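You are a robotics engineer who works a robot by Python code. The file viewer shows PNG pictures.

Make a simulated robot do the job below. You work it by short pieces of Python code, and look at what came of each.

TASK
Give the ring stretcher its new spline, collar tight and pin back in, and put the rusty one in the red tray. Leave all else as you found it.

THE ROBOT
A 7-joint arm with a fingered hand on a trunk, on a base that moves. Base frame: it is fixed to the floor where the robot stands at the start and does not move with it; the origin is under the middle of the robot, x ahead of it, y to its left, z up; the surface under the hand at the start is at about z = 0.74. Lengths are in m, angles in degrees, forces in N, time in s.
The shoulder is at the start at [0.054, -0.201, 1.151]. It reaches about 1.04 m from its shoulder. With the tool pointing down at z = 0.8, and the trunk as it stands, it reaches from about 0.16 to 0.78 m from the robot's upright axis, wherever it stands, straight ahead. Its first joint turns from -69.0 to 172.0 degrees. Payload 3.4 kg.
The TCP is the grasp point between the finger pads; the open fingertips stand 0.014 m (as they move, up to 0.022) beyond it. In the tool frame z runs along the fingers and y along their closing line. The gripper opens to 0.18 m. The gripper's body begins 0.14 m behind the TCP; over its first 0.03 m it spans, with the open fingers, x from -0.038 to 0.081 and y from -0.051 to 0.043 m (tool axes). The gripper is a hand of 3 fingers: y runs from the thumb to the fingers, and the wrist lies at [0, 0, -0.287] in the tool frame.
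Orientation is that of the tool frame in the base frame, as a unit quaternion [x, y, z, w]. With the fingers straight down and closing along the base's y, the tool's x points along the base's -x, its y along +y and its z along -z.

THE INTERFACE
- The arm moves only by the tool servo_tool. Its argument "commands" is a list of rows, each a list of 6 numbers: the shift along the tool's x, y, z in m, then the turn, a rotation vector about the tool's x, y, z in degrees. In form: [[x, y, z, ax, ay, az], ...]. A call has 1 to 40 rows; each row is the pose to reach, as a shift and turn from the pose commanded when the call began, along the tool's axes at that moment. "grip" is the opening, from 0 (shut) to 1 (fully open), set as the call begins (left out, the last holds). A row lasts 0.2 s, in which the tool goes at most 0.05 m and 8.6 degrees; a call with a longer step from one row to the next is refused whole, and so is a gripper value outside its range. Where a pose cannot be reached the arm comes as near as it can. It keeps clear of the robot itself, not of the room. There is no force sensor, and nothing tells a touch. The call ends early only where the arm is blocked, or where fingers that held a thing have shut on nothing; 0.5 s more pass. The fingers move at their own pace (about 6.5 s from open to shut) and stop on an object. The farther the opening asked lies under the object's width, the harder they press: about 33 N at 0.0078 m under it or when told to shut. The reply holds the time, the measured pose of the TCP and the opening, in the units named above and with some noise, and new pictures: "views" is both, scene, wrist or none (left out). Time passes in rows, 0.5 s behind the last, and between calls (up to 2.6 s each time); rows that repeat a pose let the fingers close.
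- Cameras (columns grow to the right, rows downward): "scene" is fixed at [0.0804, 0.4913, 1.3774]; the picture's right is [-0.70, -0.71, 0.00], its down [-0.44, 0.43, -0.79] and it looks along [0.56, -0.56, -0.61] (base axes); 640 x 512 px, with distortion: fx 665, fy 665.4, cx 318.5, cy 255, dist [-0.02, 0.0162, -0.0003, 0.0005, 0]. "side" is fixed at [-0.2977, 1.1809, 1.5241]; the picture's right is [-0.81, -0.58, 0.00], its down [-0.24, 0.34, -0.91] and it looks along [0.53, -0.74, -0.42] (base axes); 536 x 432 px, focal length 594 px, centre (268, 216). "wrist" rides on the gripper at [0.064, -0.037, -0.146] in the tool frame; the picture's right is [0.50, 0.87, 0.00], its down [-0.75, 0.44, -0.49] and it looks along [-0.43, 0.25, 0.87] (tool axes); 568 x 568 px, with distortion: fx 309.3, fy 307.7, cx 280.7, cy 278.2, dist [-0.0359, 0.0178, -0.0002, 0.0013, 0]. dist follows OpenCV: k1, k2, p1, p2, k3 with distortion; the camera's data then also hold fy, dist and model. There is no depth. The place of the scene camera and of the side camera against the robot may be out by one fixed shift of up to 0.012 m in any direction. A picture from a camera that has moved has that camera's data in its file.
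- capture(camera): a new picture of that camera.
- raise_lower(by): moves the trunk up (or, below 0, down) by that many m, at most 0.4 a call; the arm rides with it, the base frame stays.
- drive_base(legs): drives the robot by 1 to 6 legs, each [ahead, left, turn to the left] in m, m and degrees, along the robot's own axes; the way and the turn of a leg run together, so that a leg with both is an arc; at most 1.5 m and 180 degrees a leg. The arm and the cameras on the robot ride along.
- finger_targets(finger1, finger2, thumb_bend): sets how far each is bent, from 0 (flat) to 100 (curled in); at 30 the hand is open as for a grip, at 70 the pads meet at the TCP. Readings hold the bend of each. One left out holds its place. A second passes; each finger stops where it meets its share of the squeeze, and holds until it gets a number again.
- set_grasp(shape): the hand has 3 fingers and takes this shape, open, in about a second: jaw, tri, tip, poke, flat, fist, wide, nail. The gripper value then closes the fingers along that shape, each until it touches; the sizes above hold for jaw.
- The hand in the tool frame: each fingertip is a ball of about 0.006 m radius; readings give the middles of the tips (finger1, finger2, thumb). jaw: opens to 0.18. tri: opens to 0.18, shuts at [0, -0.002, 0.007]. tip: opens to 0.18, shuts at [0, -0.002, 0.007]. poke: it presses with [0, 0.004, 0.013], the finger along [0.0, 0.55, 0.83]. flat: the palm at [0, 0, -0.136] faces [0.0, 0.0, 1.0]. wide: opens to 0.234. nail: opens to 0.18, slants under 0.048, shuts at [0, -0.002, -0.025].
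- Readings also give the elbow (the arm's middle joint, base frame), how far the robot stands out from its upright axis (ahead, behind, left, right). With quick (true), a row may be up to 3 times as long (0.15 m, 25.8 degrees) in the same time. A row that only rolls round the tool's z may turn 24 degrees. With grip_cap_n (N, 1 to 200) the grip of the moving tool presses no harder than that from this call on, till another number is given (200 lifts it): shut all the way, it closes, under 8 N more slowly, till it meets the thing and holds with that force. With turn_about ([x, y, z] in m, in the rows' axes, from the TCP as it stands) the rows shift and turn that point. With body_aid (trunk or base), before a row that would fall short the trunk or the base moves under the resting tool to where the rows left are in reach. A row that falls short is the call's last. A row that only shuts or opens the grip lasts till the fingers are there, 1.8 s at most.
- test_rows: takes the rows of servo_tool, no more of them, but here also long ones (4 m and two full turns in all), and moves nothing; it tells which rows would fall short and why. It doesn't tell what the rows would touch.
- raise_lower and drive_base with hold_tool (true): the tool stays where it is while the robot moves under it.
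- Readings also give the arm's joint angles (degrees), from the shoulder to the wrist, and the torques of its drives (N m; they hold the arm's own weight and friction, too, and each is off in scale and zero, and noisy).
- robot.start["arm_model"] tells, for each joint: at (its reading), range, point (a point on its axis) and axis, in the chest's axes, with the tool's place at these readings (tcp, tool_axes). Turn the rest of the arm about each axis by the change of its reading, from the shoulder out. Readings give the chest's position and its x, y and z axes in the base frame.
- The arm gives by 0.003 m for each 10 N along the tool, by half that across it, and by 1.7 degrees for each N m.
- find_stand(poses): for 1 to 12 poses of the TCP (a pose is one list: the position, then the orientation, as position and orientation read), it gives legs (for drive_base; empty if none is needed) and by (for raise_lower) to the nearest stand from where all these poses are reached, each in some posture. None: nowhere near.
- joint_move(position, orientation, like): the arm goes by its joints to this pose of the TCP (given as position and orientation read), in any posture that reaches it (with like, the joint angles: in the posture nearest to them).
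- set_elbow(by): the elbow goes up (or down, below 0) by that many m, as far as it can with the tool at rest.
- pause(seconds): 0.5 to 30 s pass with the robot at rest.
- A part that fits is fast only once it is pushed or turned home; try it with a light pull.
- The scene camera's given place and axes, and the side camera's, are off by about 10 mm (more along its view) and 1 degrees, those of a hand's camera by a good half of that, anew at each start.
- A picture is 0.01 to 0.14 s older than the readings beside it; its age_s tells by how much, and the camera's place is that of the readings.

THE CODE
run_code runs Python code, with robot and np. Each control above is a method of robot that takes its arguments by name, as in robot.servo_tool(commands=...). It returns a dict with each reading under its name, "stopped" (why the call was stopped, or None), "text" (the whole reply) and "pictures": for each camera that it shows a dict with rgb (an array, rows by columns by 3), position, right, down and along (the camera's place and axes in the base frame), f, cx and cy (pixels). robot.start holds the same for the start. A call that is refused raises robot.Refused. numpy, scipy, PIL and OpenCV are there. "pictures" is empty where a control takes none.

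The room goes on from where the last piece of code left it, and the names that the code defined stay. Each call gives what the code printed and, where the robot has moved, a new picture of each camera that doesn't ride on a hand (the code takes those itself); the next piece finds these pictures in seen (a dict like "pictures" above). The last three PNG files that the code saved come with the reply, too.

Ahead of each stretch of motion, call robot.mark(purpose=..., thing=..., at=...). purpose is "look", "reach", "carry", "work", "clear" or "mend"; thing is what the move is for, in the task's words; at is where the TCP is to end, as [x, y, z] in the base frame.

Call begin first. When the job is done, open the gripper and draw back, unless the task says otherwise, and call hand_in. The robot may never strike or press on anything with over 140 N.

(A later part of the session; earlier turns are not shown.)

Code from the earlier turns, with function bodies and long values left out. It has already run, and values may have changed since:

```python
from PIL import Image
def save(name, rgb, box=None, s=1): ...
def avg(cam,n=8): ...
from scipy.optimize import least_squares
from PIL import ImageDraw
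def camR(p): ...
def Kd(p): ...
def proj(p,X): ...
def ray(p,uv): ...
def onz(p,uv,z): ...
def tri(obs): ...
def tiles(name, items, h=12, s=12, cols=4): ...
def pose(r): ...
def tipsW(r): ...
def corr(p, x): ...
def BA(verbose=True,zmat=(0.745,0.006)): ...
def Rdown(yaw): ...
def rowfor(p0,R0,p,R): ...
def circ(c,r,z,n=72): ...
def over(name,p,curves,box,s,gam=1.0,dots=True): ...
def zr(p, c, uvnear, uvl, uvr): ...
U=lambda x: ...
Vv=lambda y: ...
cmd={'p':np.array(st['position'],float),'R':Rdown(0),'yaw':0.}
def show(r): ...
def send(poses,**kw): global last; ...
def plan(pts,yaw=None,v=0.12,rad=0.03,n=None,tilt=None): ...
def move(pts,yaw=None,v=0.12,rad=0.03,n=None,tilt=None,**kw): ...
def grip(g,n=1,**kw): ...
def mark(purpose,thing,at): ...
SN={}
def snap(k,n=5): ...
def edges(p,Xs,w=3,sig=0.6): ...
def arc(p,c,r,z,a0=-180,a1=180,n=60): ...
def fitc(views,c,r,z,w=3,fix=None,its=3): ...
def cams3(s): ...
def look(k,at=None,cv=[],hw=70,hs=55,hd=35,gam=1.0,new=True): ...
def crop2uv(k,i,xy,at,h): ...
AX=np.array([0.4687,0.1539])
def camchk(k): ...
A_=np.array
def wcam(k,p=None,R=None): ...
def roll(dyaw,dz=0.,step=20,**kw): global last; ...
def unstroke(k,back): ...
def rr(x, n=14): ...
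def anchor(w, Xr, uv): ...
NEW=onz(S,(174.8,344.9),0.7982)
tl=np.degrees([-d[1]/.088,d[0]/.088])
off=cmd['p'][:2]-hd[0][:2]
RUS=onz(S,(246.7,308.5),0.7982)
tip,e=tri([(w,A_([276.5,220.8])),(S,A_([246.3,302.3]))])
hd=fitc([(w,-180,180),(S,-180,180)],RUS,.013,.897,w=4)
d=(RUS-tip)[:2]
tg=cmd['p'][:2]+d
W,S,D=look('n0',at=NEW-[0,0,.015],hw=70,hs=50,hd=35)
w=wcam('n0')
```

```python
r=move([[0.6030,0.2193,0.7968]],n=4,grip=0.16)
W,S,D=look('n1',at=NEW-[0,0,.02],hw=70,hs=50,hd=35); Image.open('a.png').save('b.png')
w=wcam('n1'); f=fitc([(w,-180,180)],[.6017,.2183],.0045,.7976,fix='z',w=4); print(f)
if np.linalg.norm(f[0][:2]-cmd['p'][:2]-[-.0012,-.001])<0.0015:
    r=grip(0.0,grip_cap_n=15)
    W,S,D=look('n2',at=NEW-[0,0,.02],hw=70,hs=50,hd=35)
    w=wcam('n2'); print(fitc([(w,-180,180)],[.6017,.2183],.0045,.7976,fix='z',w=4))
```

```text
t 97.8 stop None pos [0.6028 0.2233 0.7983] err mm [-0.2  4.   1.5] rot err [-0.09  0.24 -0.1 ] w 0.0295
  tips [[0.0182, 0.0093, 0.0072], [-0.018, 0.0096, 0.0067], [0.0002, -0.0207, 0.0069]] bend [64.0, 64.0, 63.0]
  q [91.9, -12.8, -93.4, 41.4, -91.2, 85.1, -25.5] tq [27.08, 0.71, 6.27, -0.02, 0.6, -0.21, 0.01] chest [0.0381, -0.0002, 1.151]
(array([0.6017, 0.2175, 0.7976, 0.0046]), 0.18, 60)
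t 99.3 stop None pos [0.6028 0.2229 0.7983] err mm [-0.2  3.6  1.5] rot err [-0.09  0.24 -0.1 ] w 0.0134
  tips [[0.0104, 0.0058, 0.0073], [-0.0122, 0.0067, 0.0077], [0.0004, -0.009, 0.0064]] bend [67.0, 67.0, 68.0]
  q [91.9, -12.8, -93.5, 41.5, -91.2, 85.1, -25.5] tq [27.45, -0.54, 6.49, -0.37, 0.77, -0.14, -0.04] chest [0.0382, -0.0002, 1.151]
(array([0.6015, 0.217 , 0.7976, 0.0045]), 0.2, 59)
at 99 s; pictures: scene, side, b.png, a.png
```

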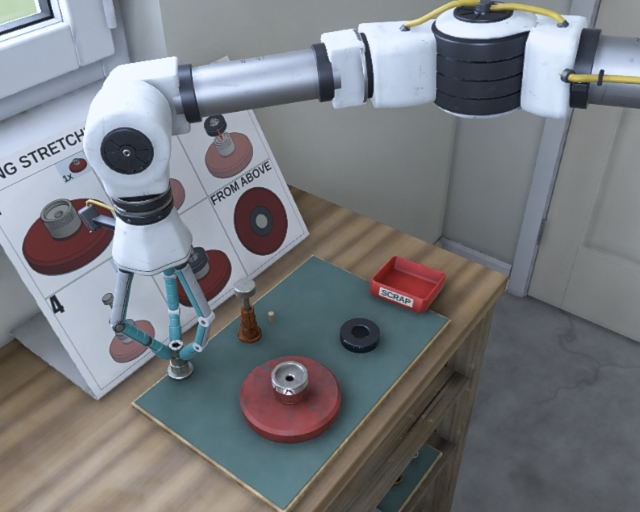

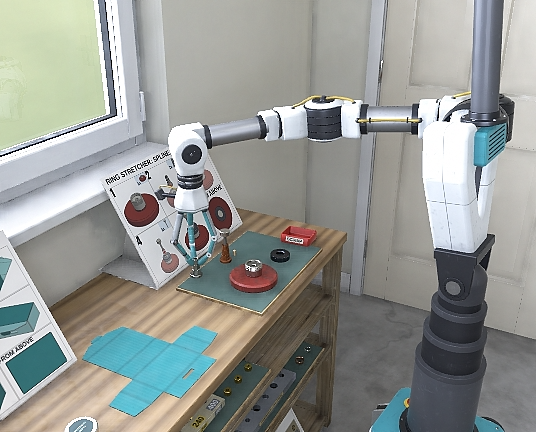

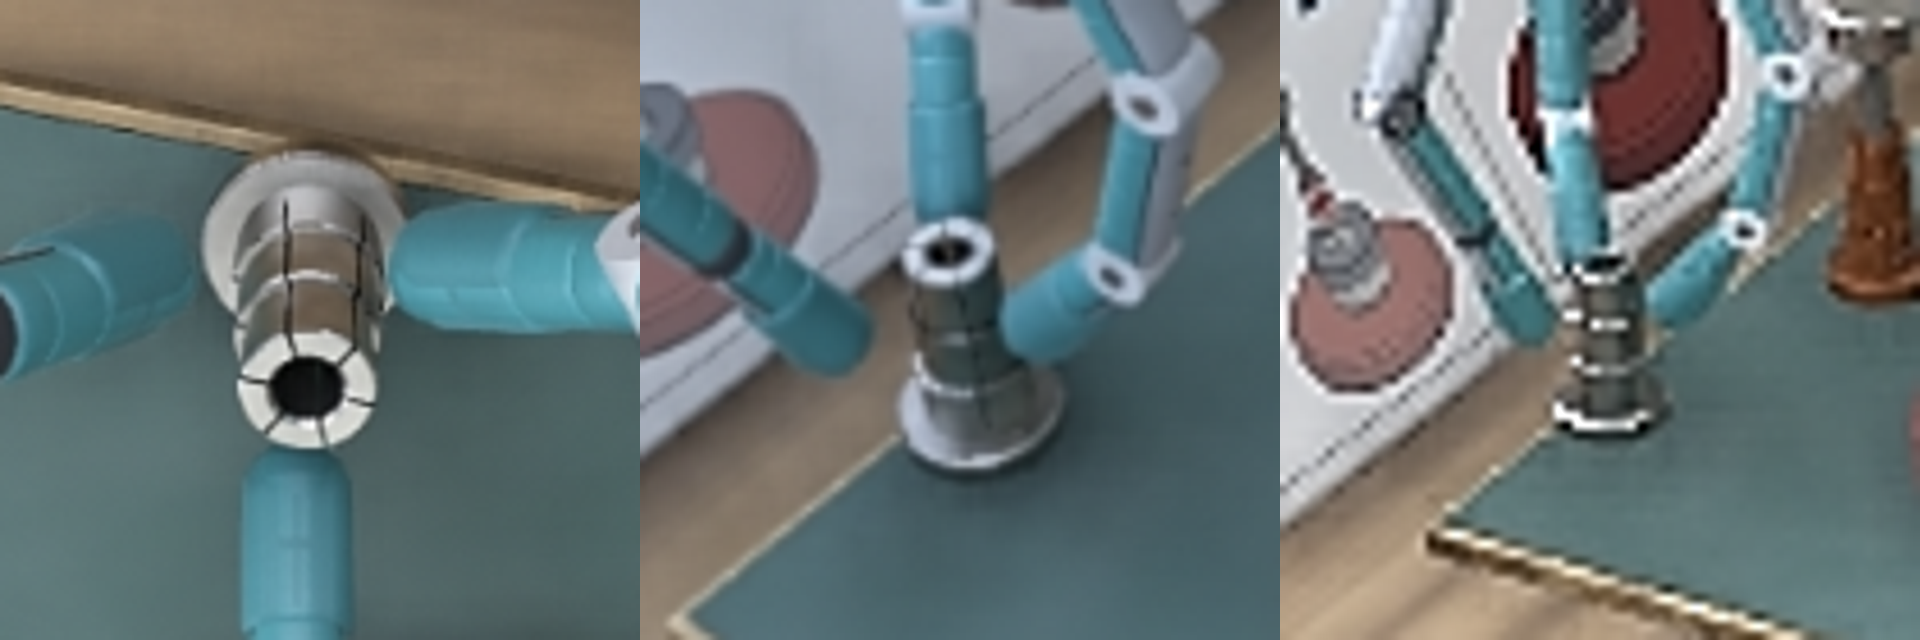

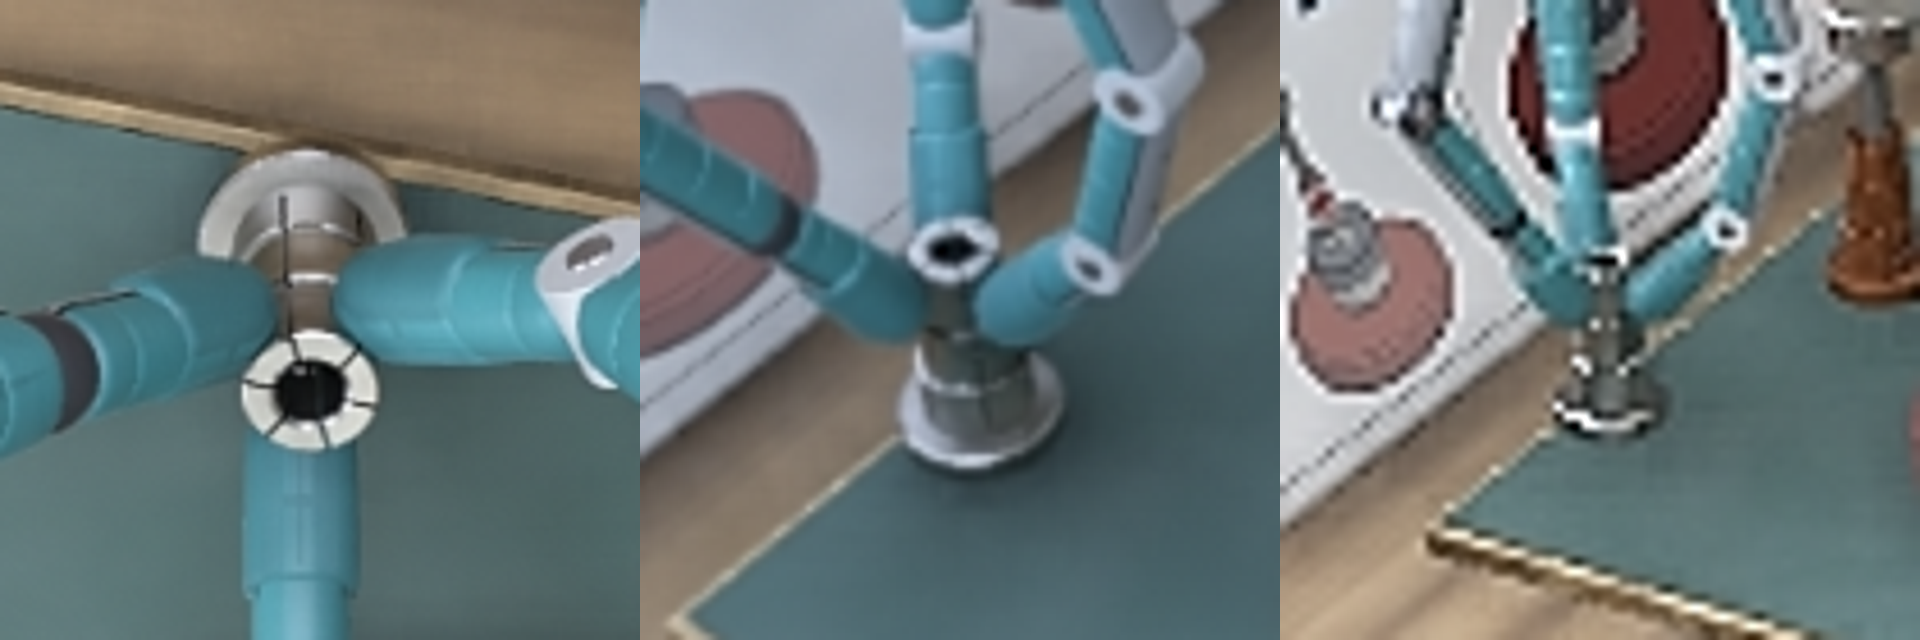

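```python
mark('carry','new spline',[0.4687,0.154,0.842])
r=move([[0.6030,0.2193,0.868],[0.4700,0.1542,0.870],[0.4700,0.1542,0.8505]],yaw=162,n=13,rad=0.035)
W,S,D=look('n3',at=[.4687,.154,.815],hw=55,hs=40,hd=30); camchk('n3')
# the seat, from the pictures with the rusty spline in it
for k in ('r0','r1'):
    w,s_,_=cams3(SN[k])
    print(k,'flange',fitc([(w,-110,110),(s_,-120,120)],AX,.016,.797,w=3),'bore',fitc([(w,-180,180),(s_,-180,180)],AX,.0045,.8415,w=3))
s_=cams3(SN['n2'])[1]; print('hole',fitc([(s_,-180,180)],AX,.0045,.7915,w=3,fix='z'))
over('b.png',s_,[],(260,350,320,410),14)
```

```text
t 102.7 stop None pos [0.4691 0.1554 0.8513] err mm [-0.9  1.2  0.8] rot err [-0.02 -0.11  0.05] w 0.0133
  tips [[0.0104, 0.0058, 0.0073], [-0.0116, 0.007, 0.0064], [0.0004, -0.009, 0.0064]] bend [68.0, 67.0, 67.0]
  q [97.3, 4.2, -92.5, 84.9, -89.2, 87.7, 8.5] tq [24.74, 1.57, 9.44, -0.43, 0.63, -0.19, 0.02] chest [0.0385, -0.0015, 1.152]
n3 [  2.   -7.7 163.8] [  3.4  -8.7 164.2]
r0 flange (array([0.4686, 0.1549, 0.7985, 0.0169]), 0.39, 99) bore (array([0.4694, 0.1537, 0.8414, 0.0042]), 0.22, 101)
r1 flange (array([0.4679, 0.157 , 0.799 , 0.0169]), 0.29, 110) bore (array([0.4694, 0.1539, 0.8416, 0.0044]), 0.13, 102)
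hole (array([0.4693, 0.1536, 0.7915, 0.0043]), 0.1, 60)
at 103 s; pictures: scene, side, a.png, b.png
```

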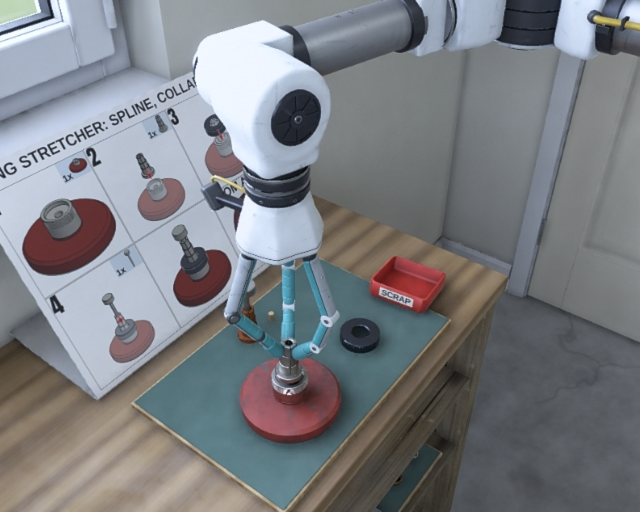

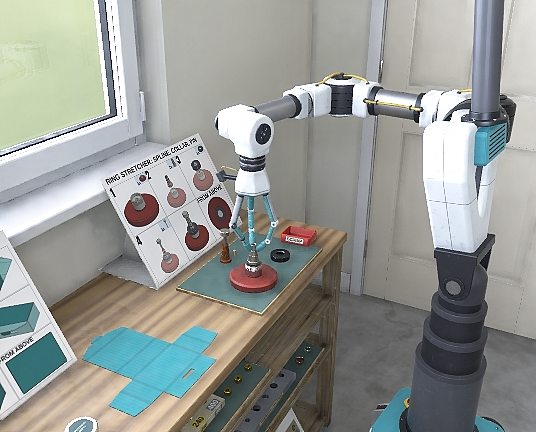

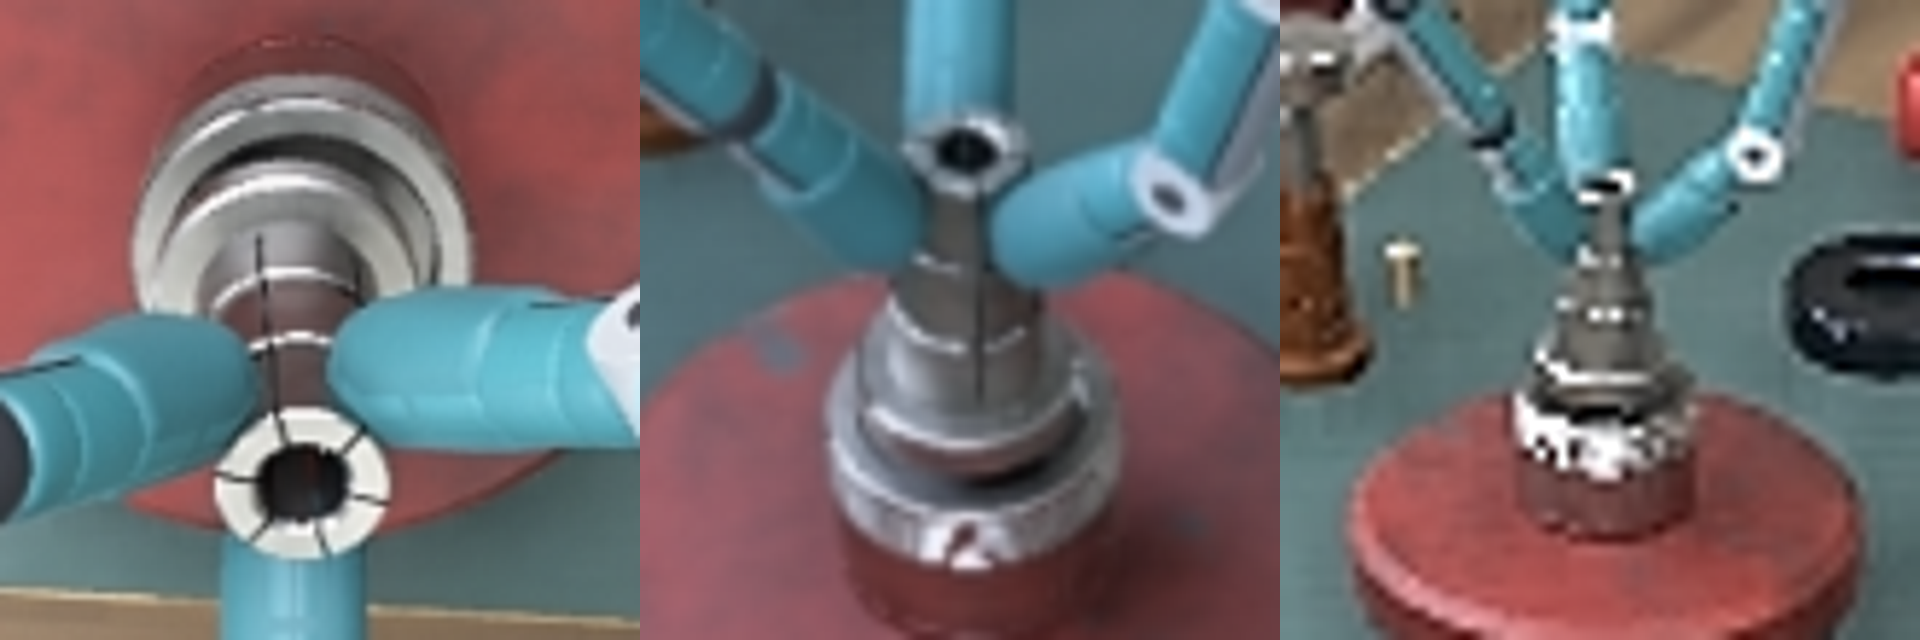

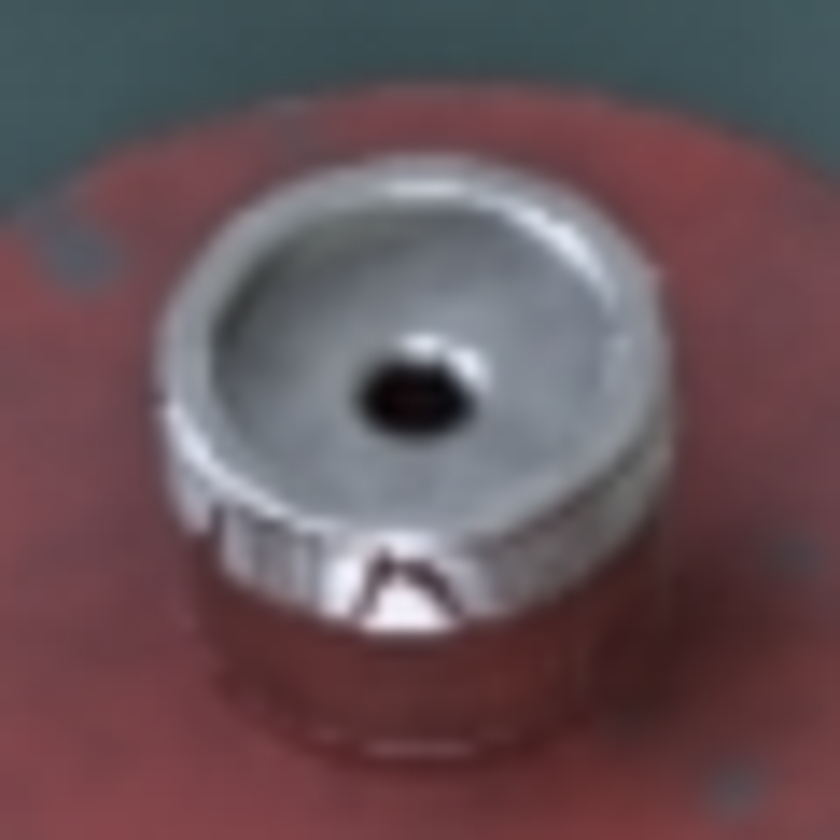

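```python
def pin_to(w,cw,cs):
    q=dict(w); q['position']=w['position']+np.r_[np.array(cs[:2])-cw[:2],0]; return q
s2=cams3(SN['n2'])[1]
bs=fitc([(s2,100,260)],[.4692,.1537],.021,.7975,w=2,fix='z'); print('boss scene',bs)
w=wcam('n3')
bw=fitc([(w,-100,95)],[.47,.154],.021,.7965,w=2,fix='z'); print('boss wrist',bw)
print('base wrist',fitc([(w,-80,80)],[.47,.154],.0595,.7655,w=4,fix='z'))
print('base scene',fitc([(s2,90,270)],AX,.0595,.7666,w=3,fix='z'))
def grid(name,p,box,s,cv=[],gam=1):
    im=over(None,p,cv,box,s,gam); d=ImageDraw.Draw(im)
    for u in range(-(-box[0]//5)*5,box[2],5):
        x=(u-box[0]+.5)*s; d.line([x,0,x,10],fill=(255,255,0)); d.text((x+2,10),str(u),fill=(255,255,0))
    for v in range(-(-box[1]//5)*5,box[3],5):
        y=(v-box[1]+.5)*s; d.line([0,y,10,y],fill=(255,255,0)); d.text((12,y-5),str(v),fill=(255,255,0))
    im.save(name)
grid('a.png',w,(240,190,320,290),12)
grid('b.png',S,(262,330,318,400),16)
grid('c.png',D,(236,238,272,280),24)
```

```text
boss scene (array([0.4694, 0.1533, 0.7975, 0.021 ]), 0.11, 54)
boss wrist (array([0.4694, 0.1525, 0.7965, 0.0207]), 0.1, 60)
base wrist (array([0.4701, 0.1524, 0.7655, 0.0595]), 0.1, 60)
base scene (array([0.47  , 0.1544, 0.7666, 0.0579]), 0.18, 60)
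at 103 s; pictures: a.png, b.png, c.png
```

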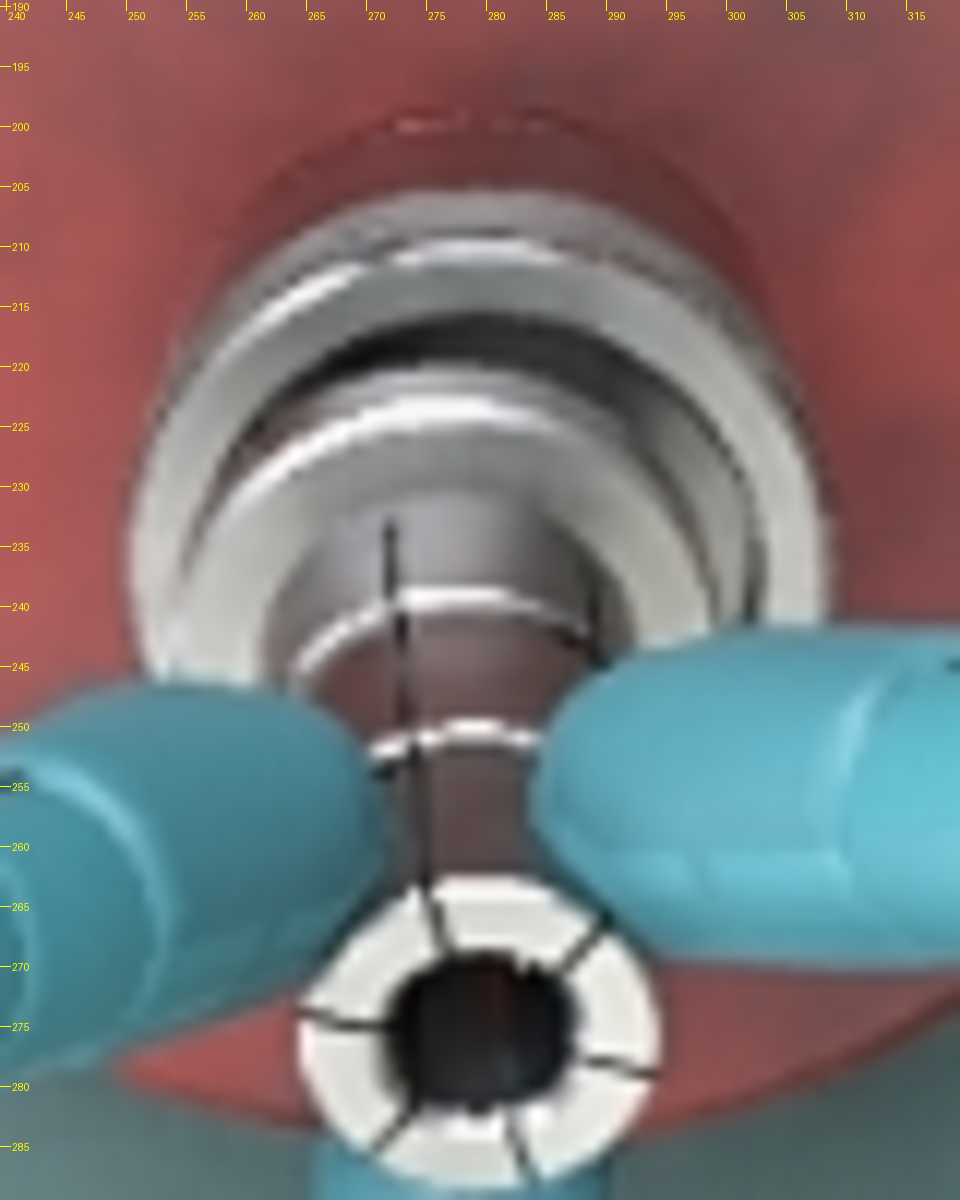

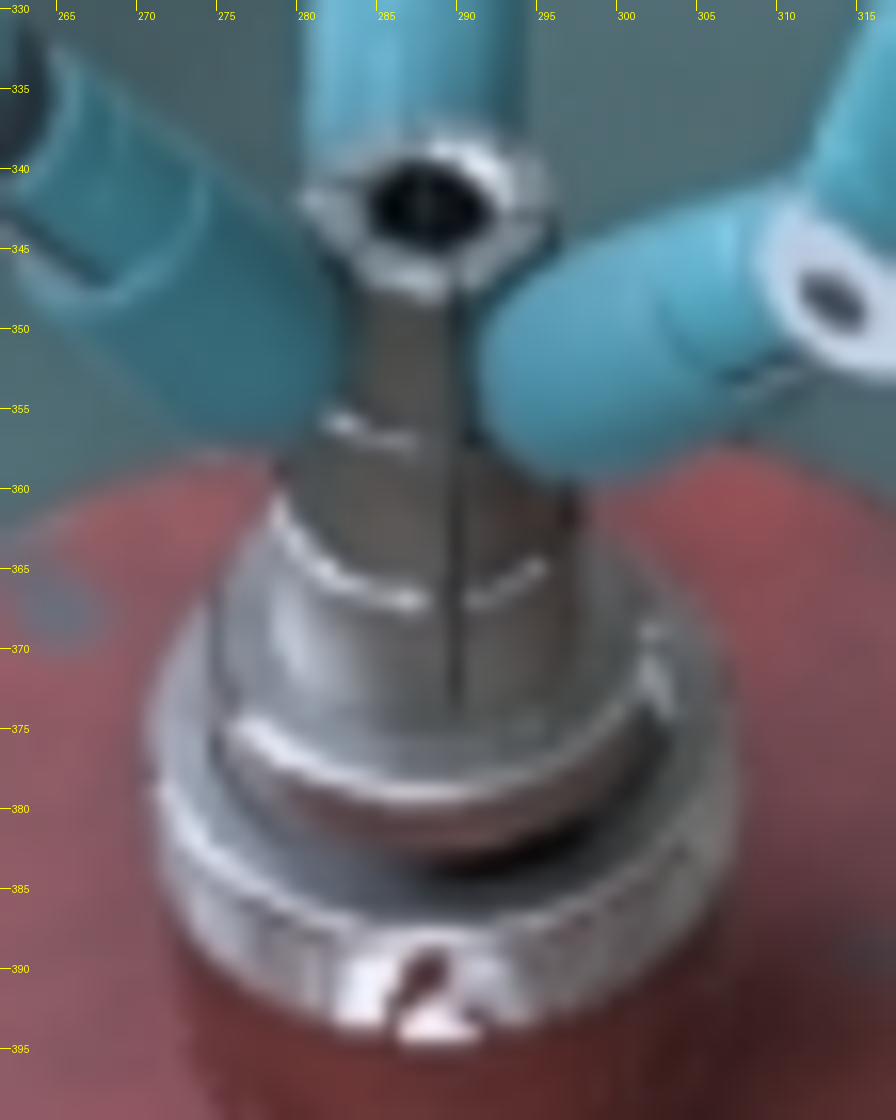

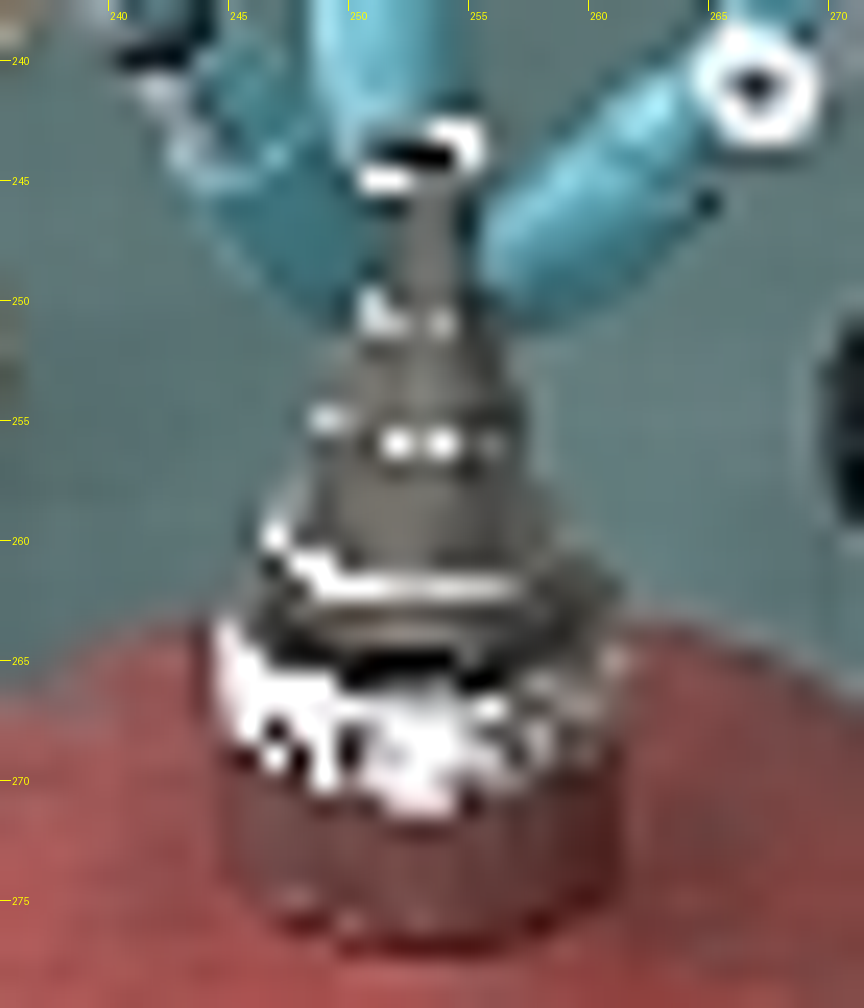

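```python
BS=bs[0][:3]; uvb=proj(w,bw[0][:3])[0]; print(uvb,proj(S,BS))
wa=anchor(w,BS,uvb); print((wa['position']-w['position'])*1000)
top,e=tri([(wa,A_([279.4,275.4])),(S,A_([288.2,342.4]))]); print('top',top,e,(top-BS)*1000)
def ext(p,c,r,z):
    uv=proj(p,circ(c,r,z,360)); return uv[:,0].min(),uv[:,0].max(),uv[:,1].min(),uv[:,1].max()
def g(x):
    a=ext(wa,x,x[3],x[2]); b=ext(S,x,x[3],x[2])
    return [a[0]-253.6,a[1]-299.6,(a[2]-222.3)*.7,b[0]-274.8,b[1]-303.2,(b[3]-379.6)*.7]
s_=least_squares(g,[*BS[:2],.807,.016],x_scale=.001); fl=s_.x; print('flange',fl,s_.fun,(fl[:3]-BS)*1000)
d=fl[:3]-top; print('tilt',np.degrees([-d[1]/-d[2],d[0]/-d[2]]))
print(fitc([(wa,-100,100)],fl,.016,fl[2],w=2,fix='z'), fitc([(wa,-60,100)],BS,.0172,BS[2],w=2,fix='z'))
```

```text
[279.17893355 237.62142202] [[289.09294523 374.39369946]]
[-0.36200754  0.72859751  0.08650971]
top [0.4683462  0.15303494 0.85139024] [array([-0.2, -0.2]), array([ 0.1, -0.1])] [-1.05380222 -0.26505767 53.89023711]
flange [0.46805113 0.15470498 0.8082517  0.0159327 ] [-0.04748966  0.38668792  0.36067391 -0.04685755 -0.59336113  0.43155032] [-1.34887309  1.40498418 10.75170077]
tilt [-2.21811767 -0.39190749]
(array([0.4674, 0.1553, 0.8083, 0.0161]), 0.57, 54) (array([0.4682, 0.1528, 0.7975, 0.0176]), 0.1, 57)
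at 103 s; pictures: none, as the robot has not moved
```

```python
r=move([[0.4708,0.1543,0.8478]],tilt=[-2.2,-0.4],n=3)
W,S,D=look('n4',at=[.4687,.154,.815],hw=55,hs=40,hd=30)
w=wcam('n4'); grid('b.png',w,(240,190,320,290),10); grid('c.png',S,(262,330,318,400),14)
bw=fitc([(w,-100,85)],[.47,.153],.021,.7965,w=2,fix='z'); wa=anchor(w,BS,proj(w,bw[0][:3])[0]); print(bw)
t_=fitc([(wa,-180,180),(S,-180,180)],BS,.0045,.8487,w=3); print(t_,(t_[0][:3]-BS)*1000)
```

```text
t 103.9 stop None pos [0.4698 0.1561 0.8502] err mm [-1.   1.8  2.4] rot err [0.06 0.05 0.17] w 0.0134
  tips [[0.0095, 0.0061, 0.0069], [-0.0116, 0.007, 0.0064], [0.0004, -0.009, 0.0064]] bend [68.0, 67.0, 67.0]
  q [97.7, 2.8, -93.3, 83.5, -89.3, 88.9, 8.6] tq [24.91, 1.12, 9.23, -0.86, 0.72, -0.09, -0.07] chest [0.0385, -0.0015, 1.152]
(array([0.4694, 0.1531, 0.7965, 0.0207]), 0.1, 60)
(array([0.4688, 0.1525, 0.8489, 0.0045]), 0.19, 120) [-0.6 -0.8 51.4]
at 104 s; pictures: scene, side, a.png, b.png, c.png
```

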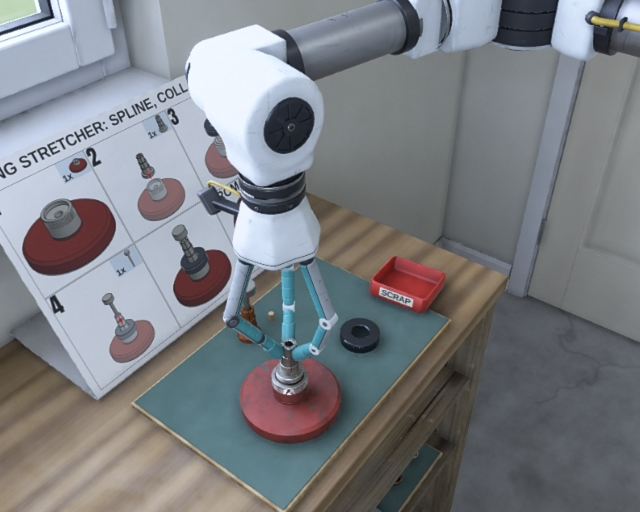

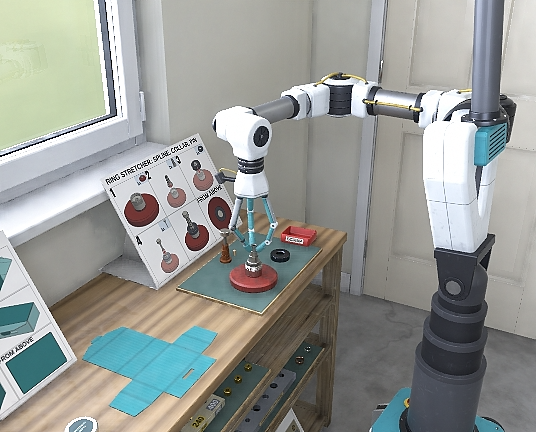

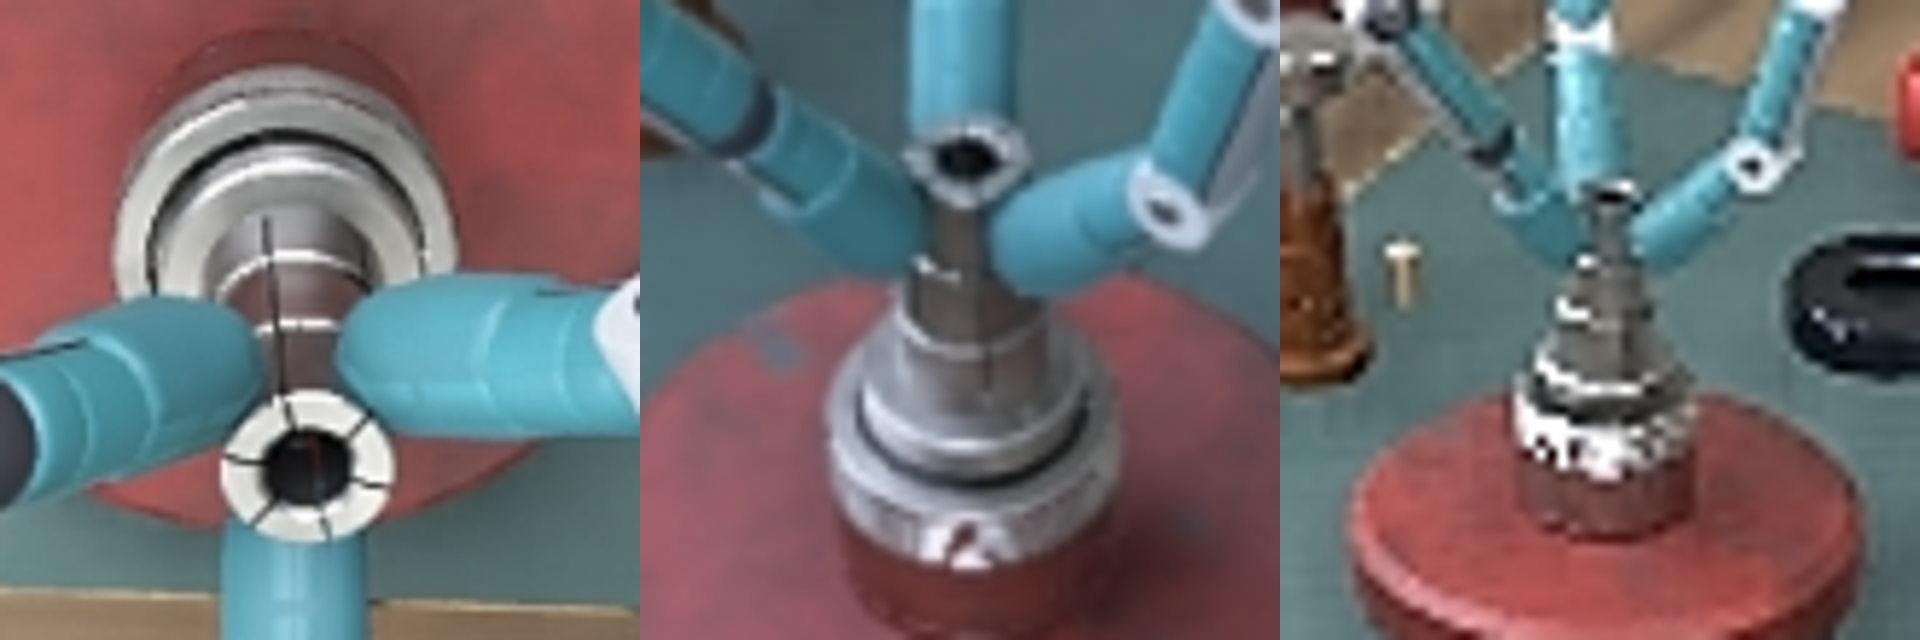

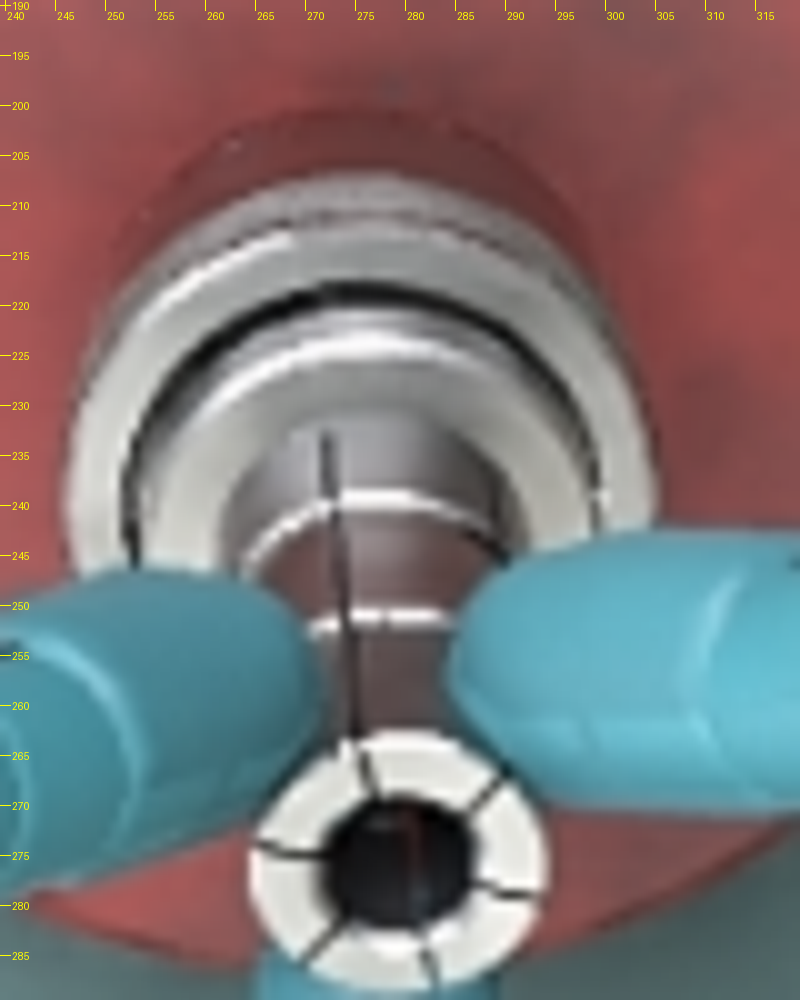

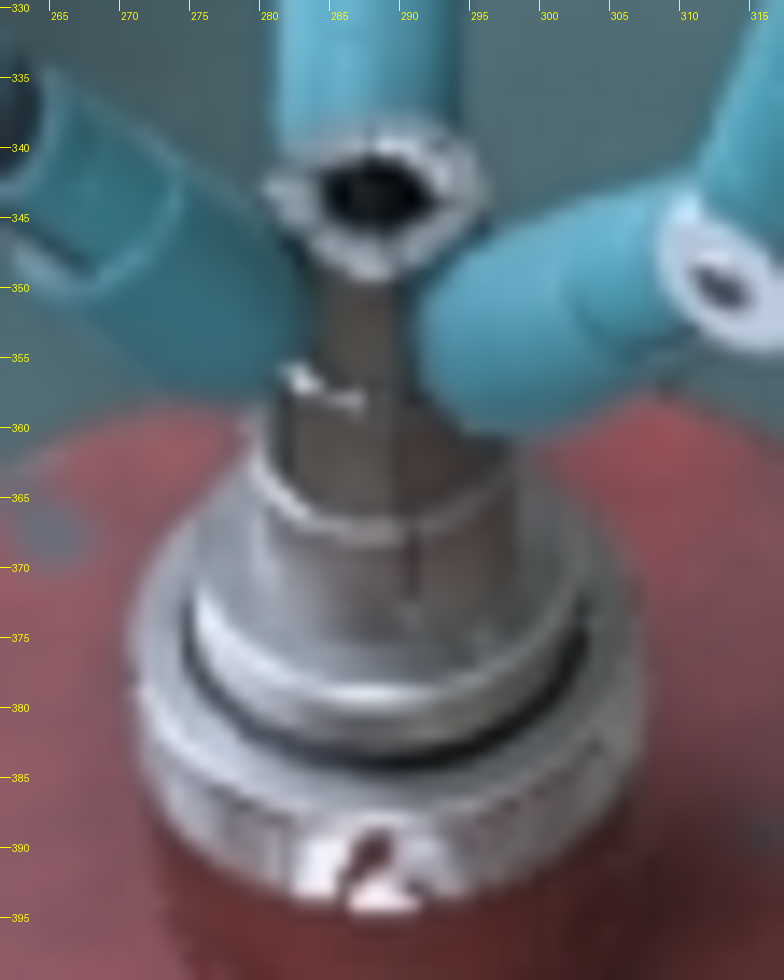

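```python
r=move([[0.4709,0.1548,0.846],[0.4709,0.1548,0.8388]],n=4,rad=.001)
W,S,D=look('n5',at=[.4687,.154,.815],hw=55,hs=40,hd=30)
w=wcam('n5')
bw=fitc([(w,-85,75)],[.47,.153],.021,.7955,w=3,fix='z'); wa=anchor(w,BS,proj(w,bw[0][:3])[0]); print(bw)
t_=fitc([(wa,-180,180),(S,-180,180)],BS,.0045,.8415,w=3); print(t_,(t_[0][:3]-BS)*1000)
```

```text
t 104.9 stop None pos [0.4696 0.1567 0.842 ] err mm [-1.3  1.9  3.2] rot err [0.17 0.03 0.17] w 0.0134
  tips [[0.0095, 0.0061, 0.0069], [-0.0116, 0.007, 0.0064], [0.0004, -0.009, 0.0064]] bend [68.0, 67.0, 67.0]
  q [97.1, 2.7, -93.7, 83.4, -89.9, 88.4, 8.5] tq [23.97, 1.52, 8.93, -1.21, 0.61, -0.15, -0.1] chest [0.0385, -0.0015, 1.152]
(array([0.4691, 0.1531, 0.7955, 0.0206]), 0.1, 60)
(array([0.4695, 0.153 , 0.8413, 0.0045]), 0.19, 120) [ 0.1 -0.3 43.8]
at 105 s; pictures: scene, side, a.png
```

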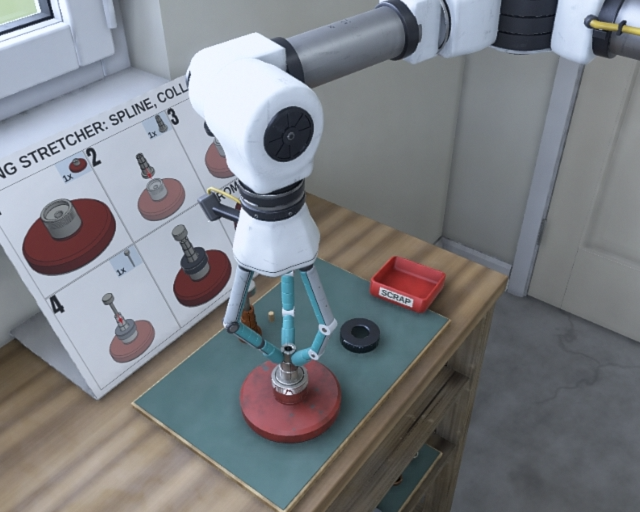

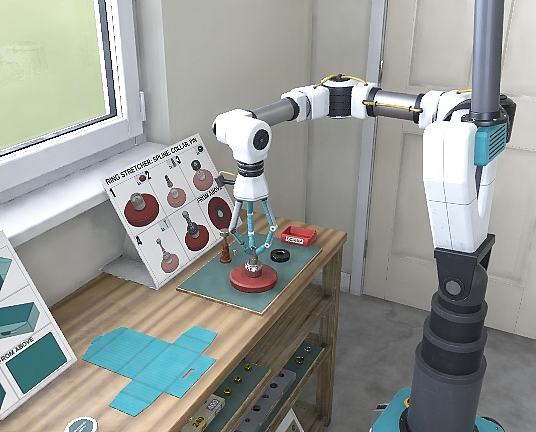

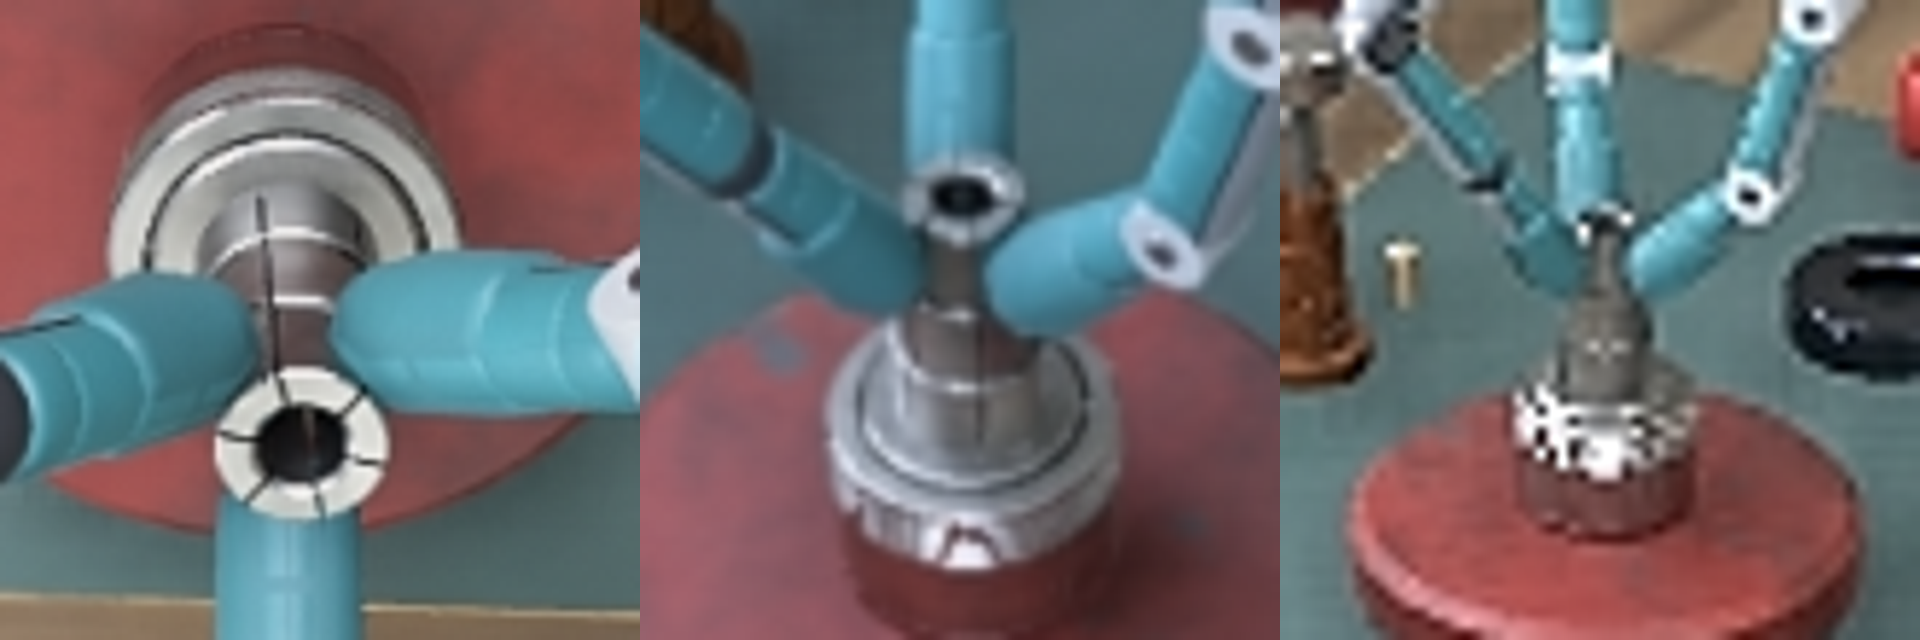

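```python
mark('clear','new spline',[0.4687,0.154,0.88])
r=grip(0.17)
mark('reach','collar',[0.480,0.019,0.765])
r=move([[0.4709,0.1548,0.885],[0.476,0.08,0.875],[0.4813,0.0172,0.84],[0.4813,0.0172,0.790]],yaw=250,tilt=[0,0],n=17,rad=0.025,grip=0.36)
W,S,D=look('k0',at=[.4805,.019,.76],hw=90,hs=55,hd=35); camchk('k0')
w=wcam('k0'); print(fitc([(w,-180,180)],[.482,.018],.0256,.7615,w=5,fix='z'),fitc([(W,-180,180),(S,-180,180)],[.481,.019],.0256,.7625,w=4))
w=wcam('c9'); print('held before',fitc([(w,-180,180)],[.482,.018],.0256,.7760,w=5,fix='z'),SN['c9']['cmd']['p'])
over('b.png',S,[],(250,330,330,410),10)
```

```text
t 106.3 stop None pos [0.4695 0.1565 0.8416] err mm [-1.4  1.7  2.8] rot err [0.06 0.05 0.17] w 0.0299
  tips [[0.0188, 0.0106, 0.0074], [-0.019, 0.0109, 0.008], [-0.0005, -0.0217, 0.0082]] bend [63.0, 63.0, 63.0]
  q [97.1, 2.7, -93.8, 83.4, -89.9, 88.4, 8.5] tq [24.8, 1.0, 8.88, -0.37, 0.63, -0.04, -0.03] chest [0.0384, -0.0015, 1.152]
t 110.2 stop None pos [0.4808 0.0174 0.7896] err mm [-0.5  0.2 -0.4] rot err [-0.   -0.   -0.04] w 0.0631
  tips [[0.0331, 0.0191, 0.008], [-0.0324, 0.019, 0.0068], [0.0002, -0.0378, 0.0078]] bend [56.0, 56.0, 56.0]
  q [92.1, 24.0, -95.0, 98.3, -95.2, 84.0, -85.3] tq [23.39, 0.93, 8.9, -0.33, 0.75, -0.23, -0.01] chest [0.0387, -0.004, 1.1537]
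k0 [  0.9  -6.9 164.7] [  1.3  -6.4 164.5]
(array([0.4821, 0.0175, 0.7615, 0.0262]), 0.1, 59) (array([0.4785, 0.0216, 0.7667, 0.0257]), 0.2, 114)
held before (array([0.4829, 0.0168, 0.776 , 0.0257]), 0.2, 59) [0.481 0.017 0.775]
at 110 s; pictures: scene, side, a.png, b.png
```

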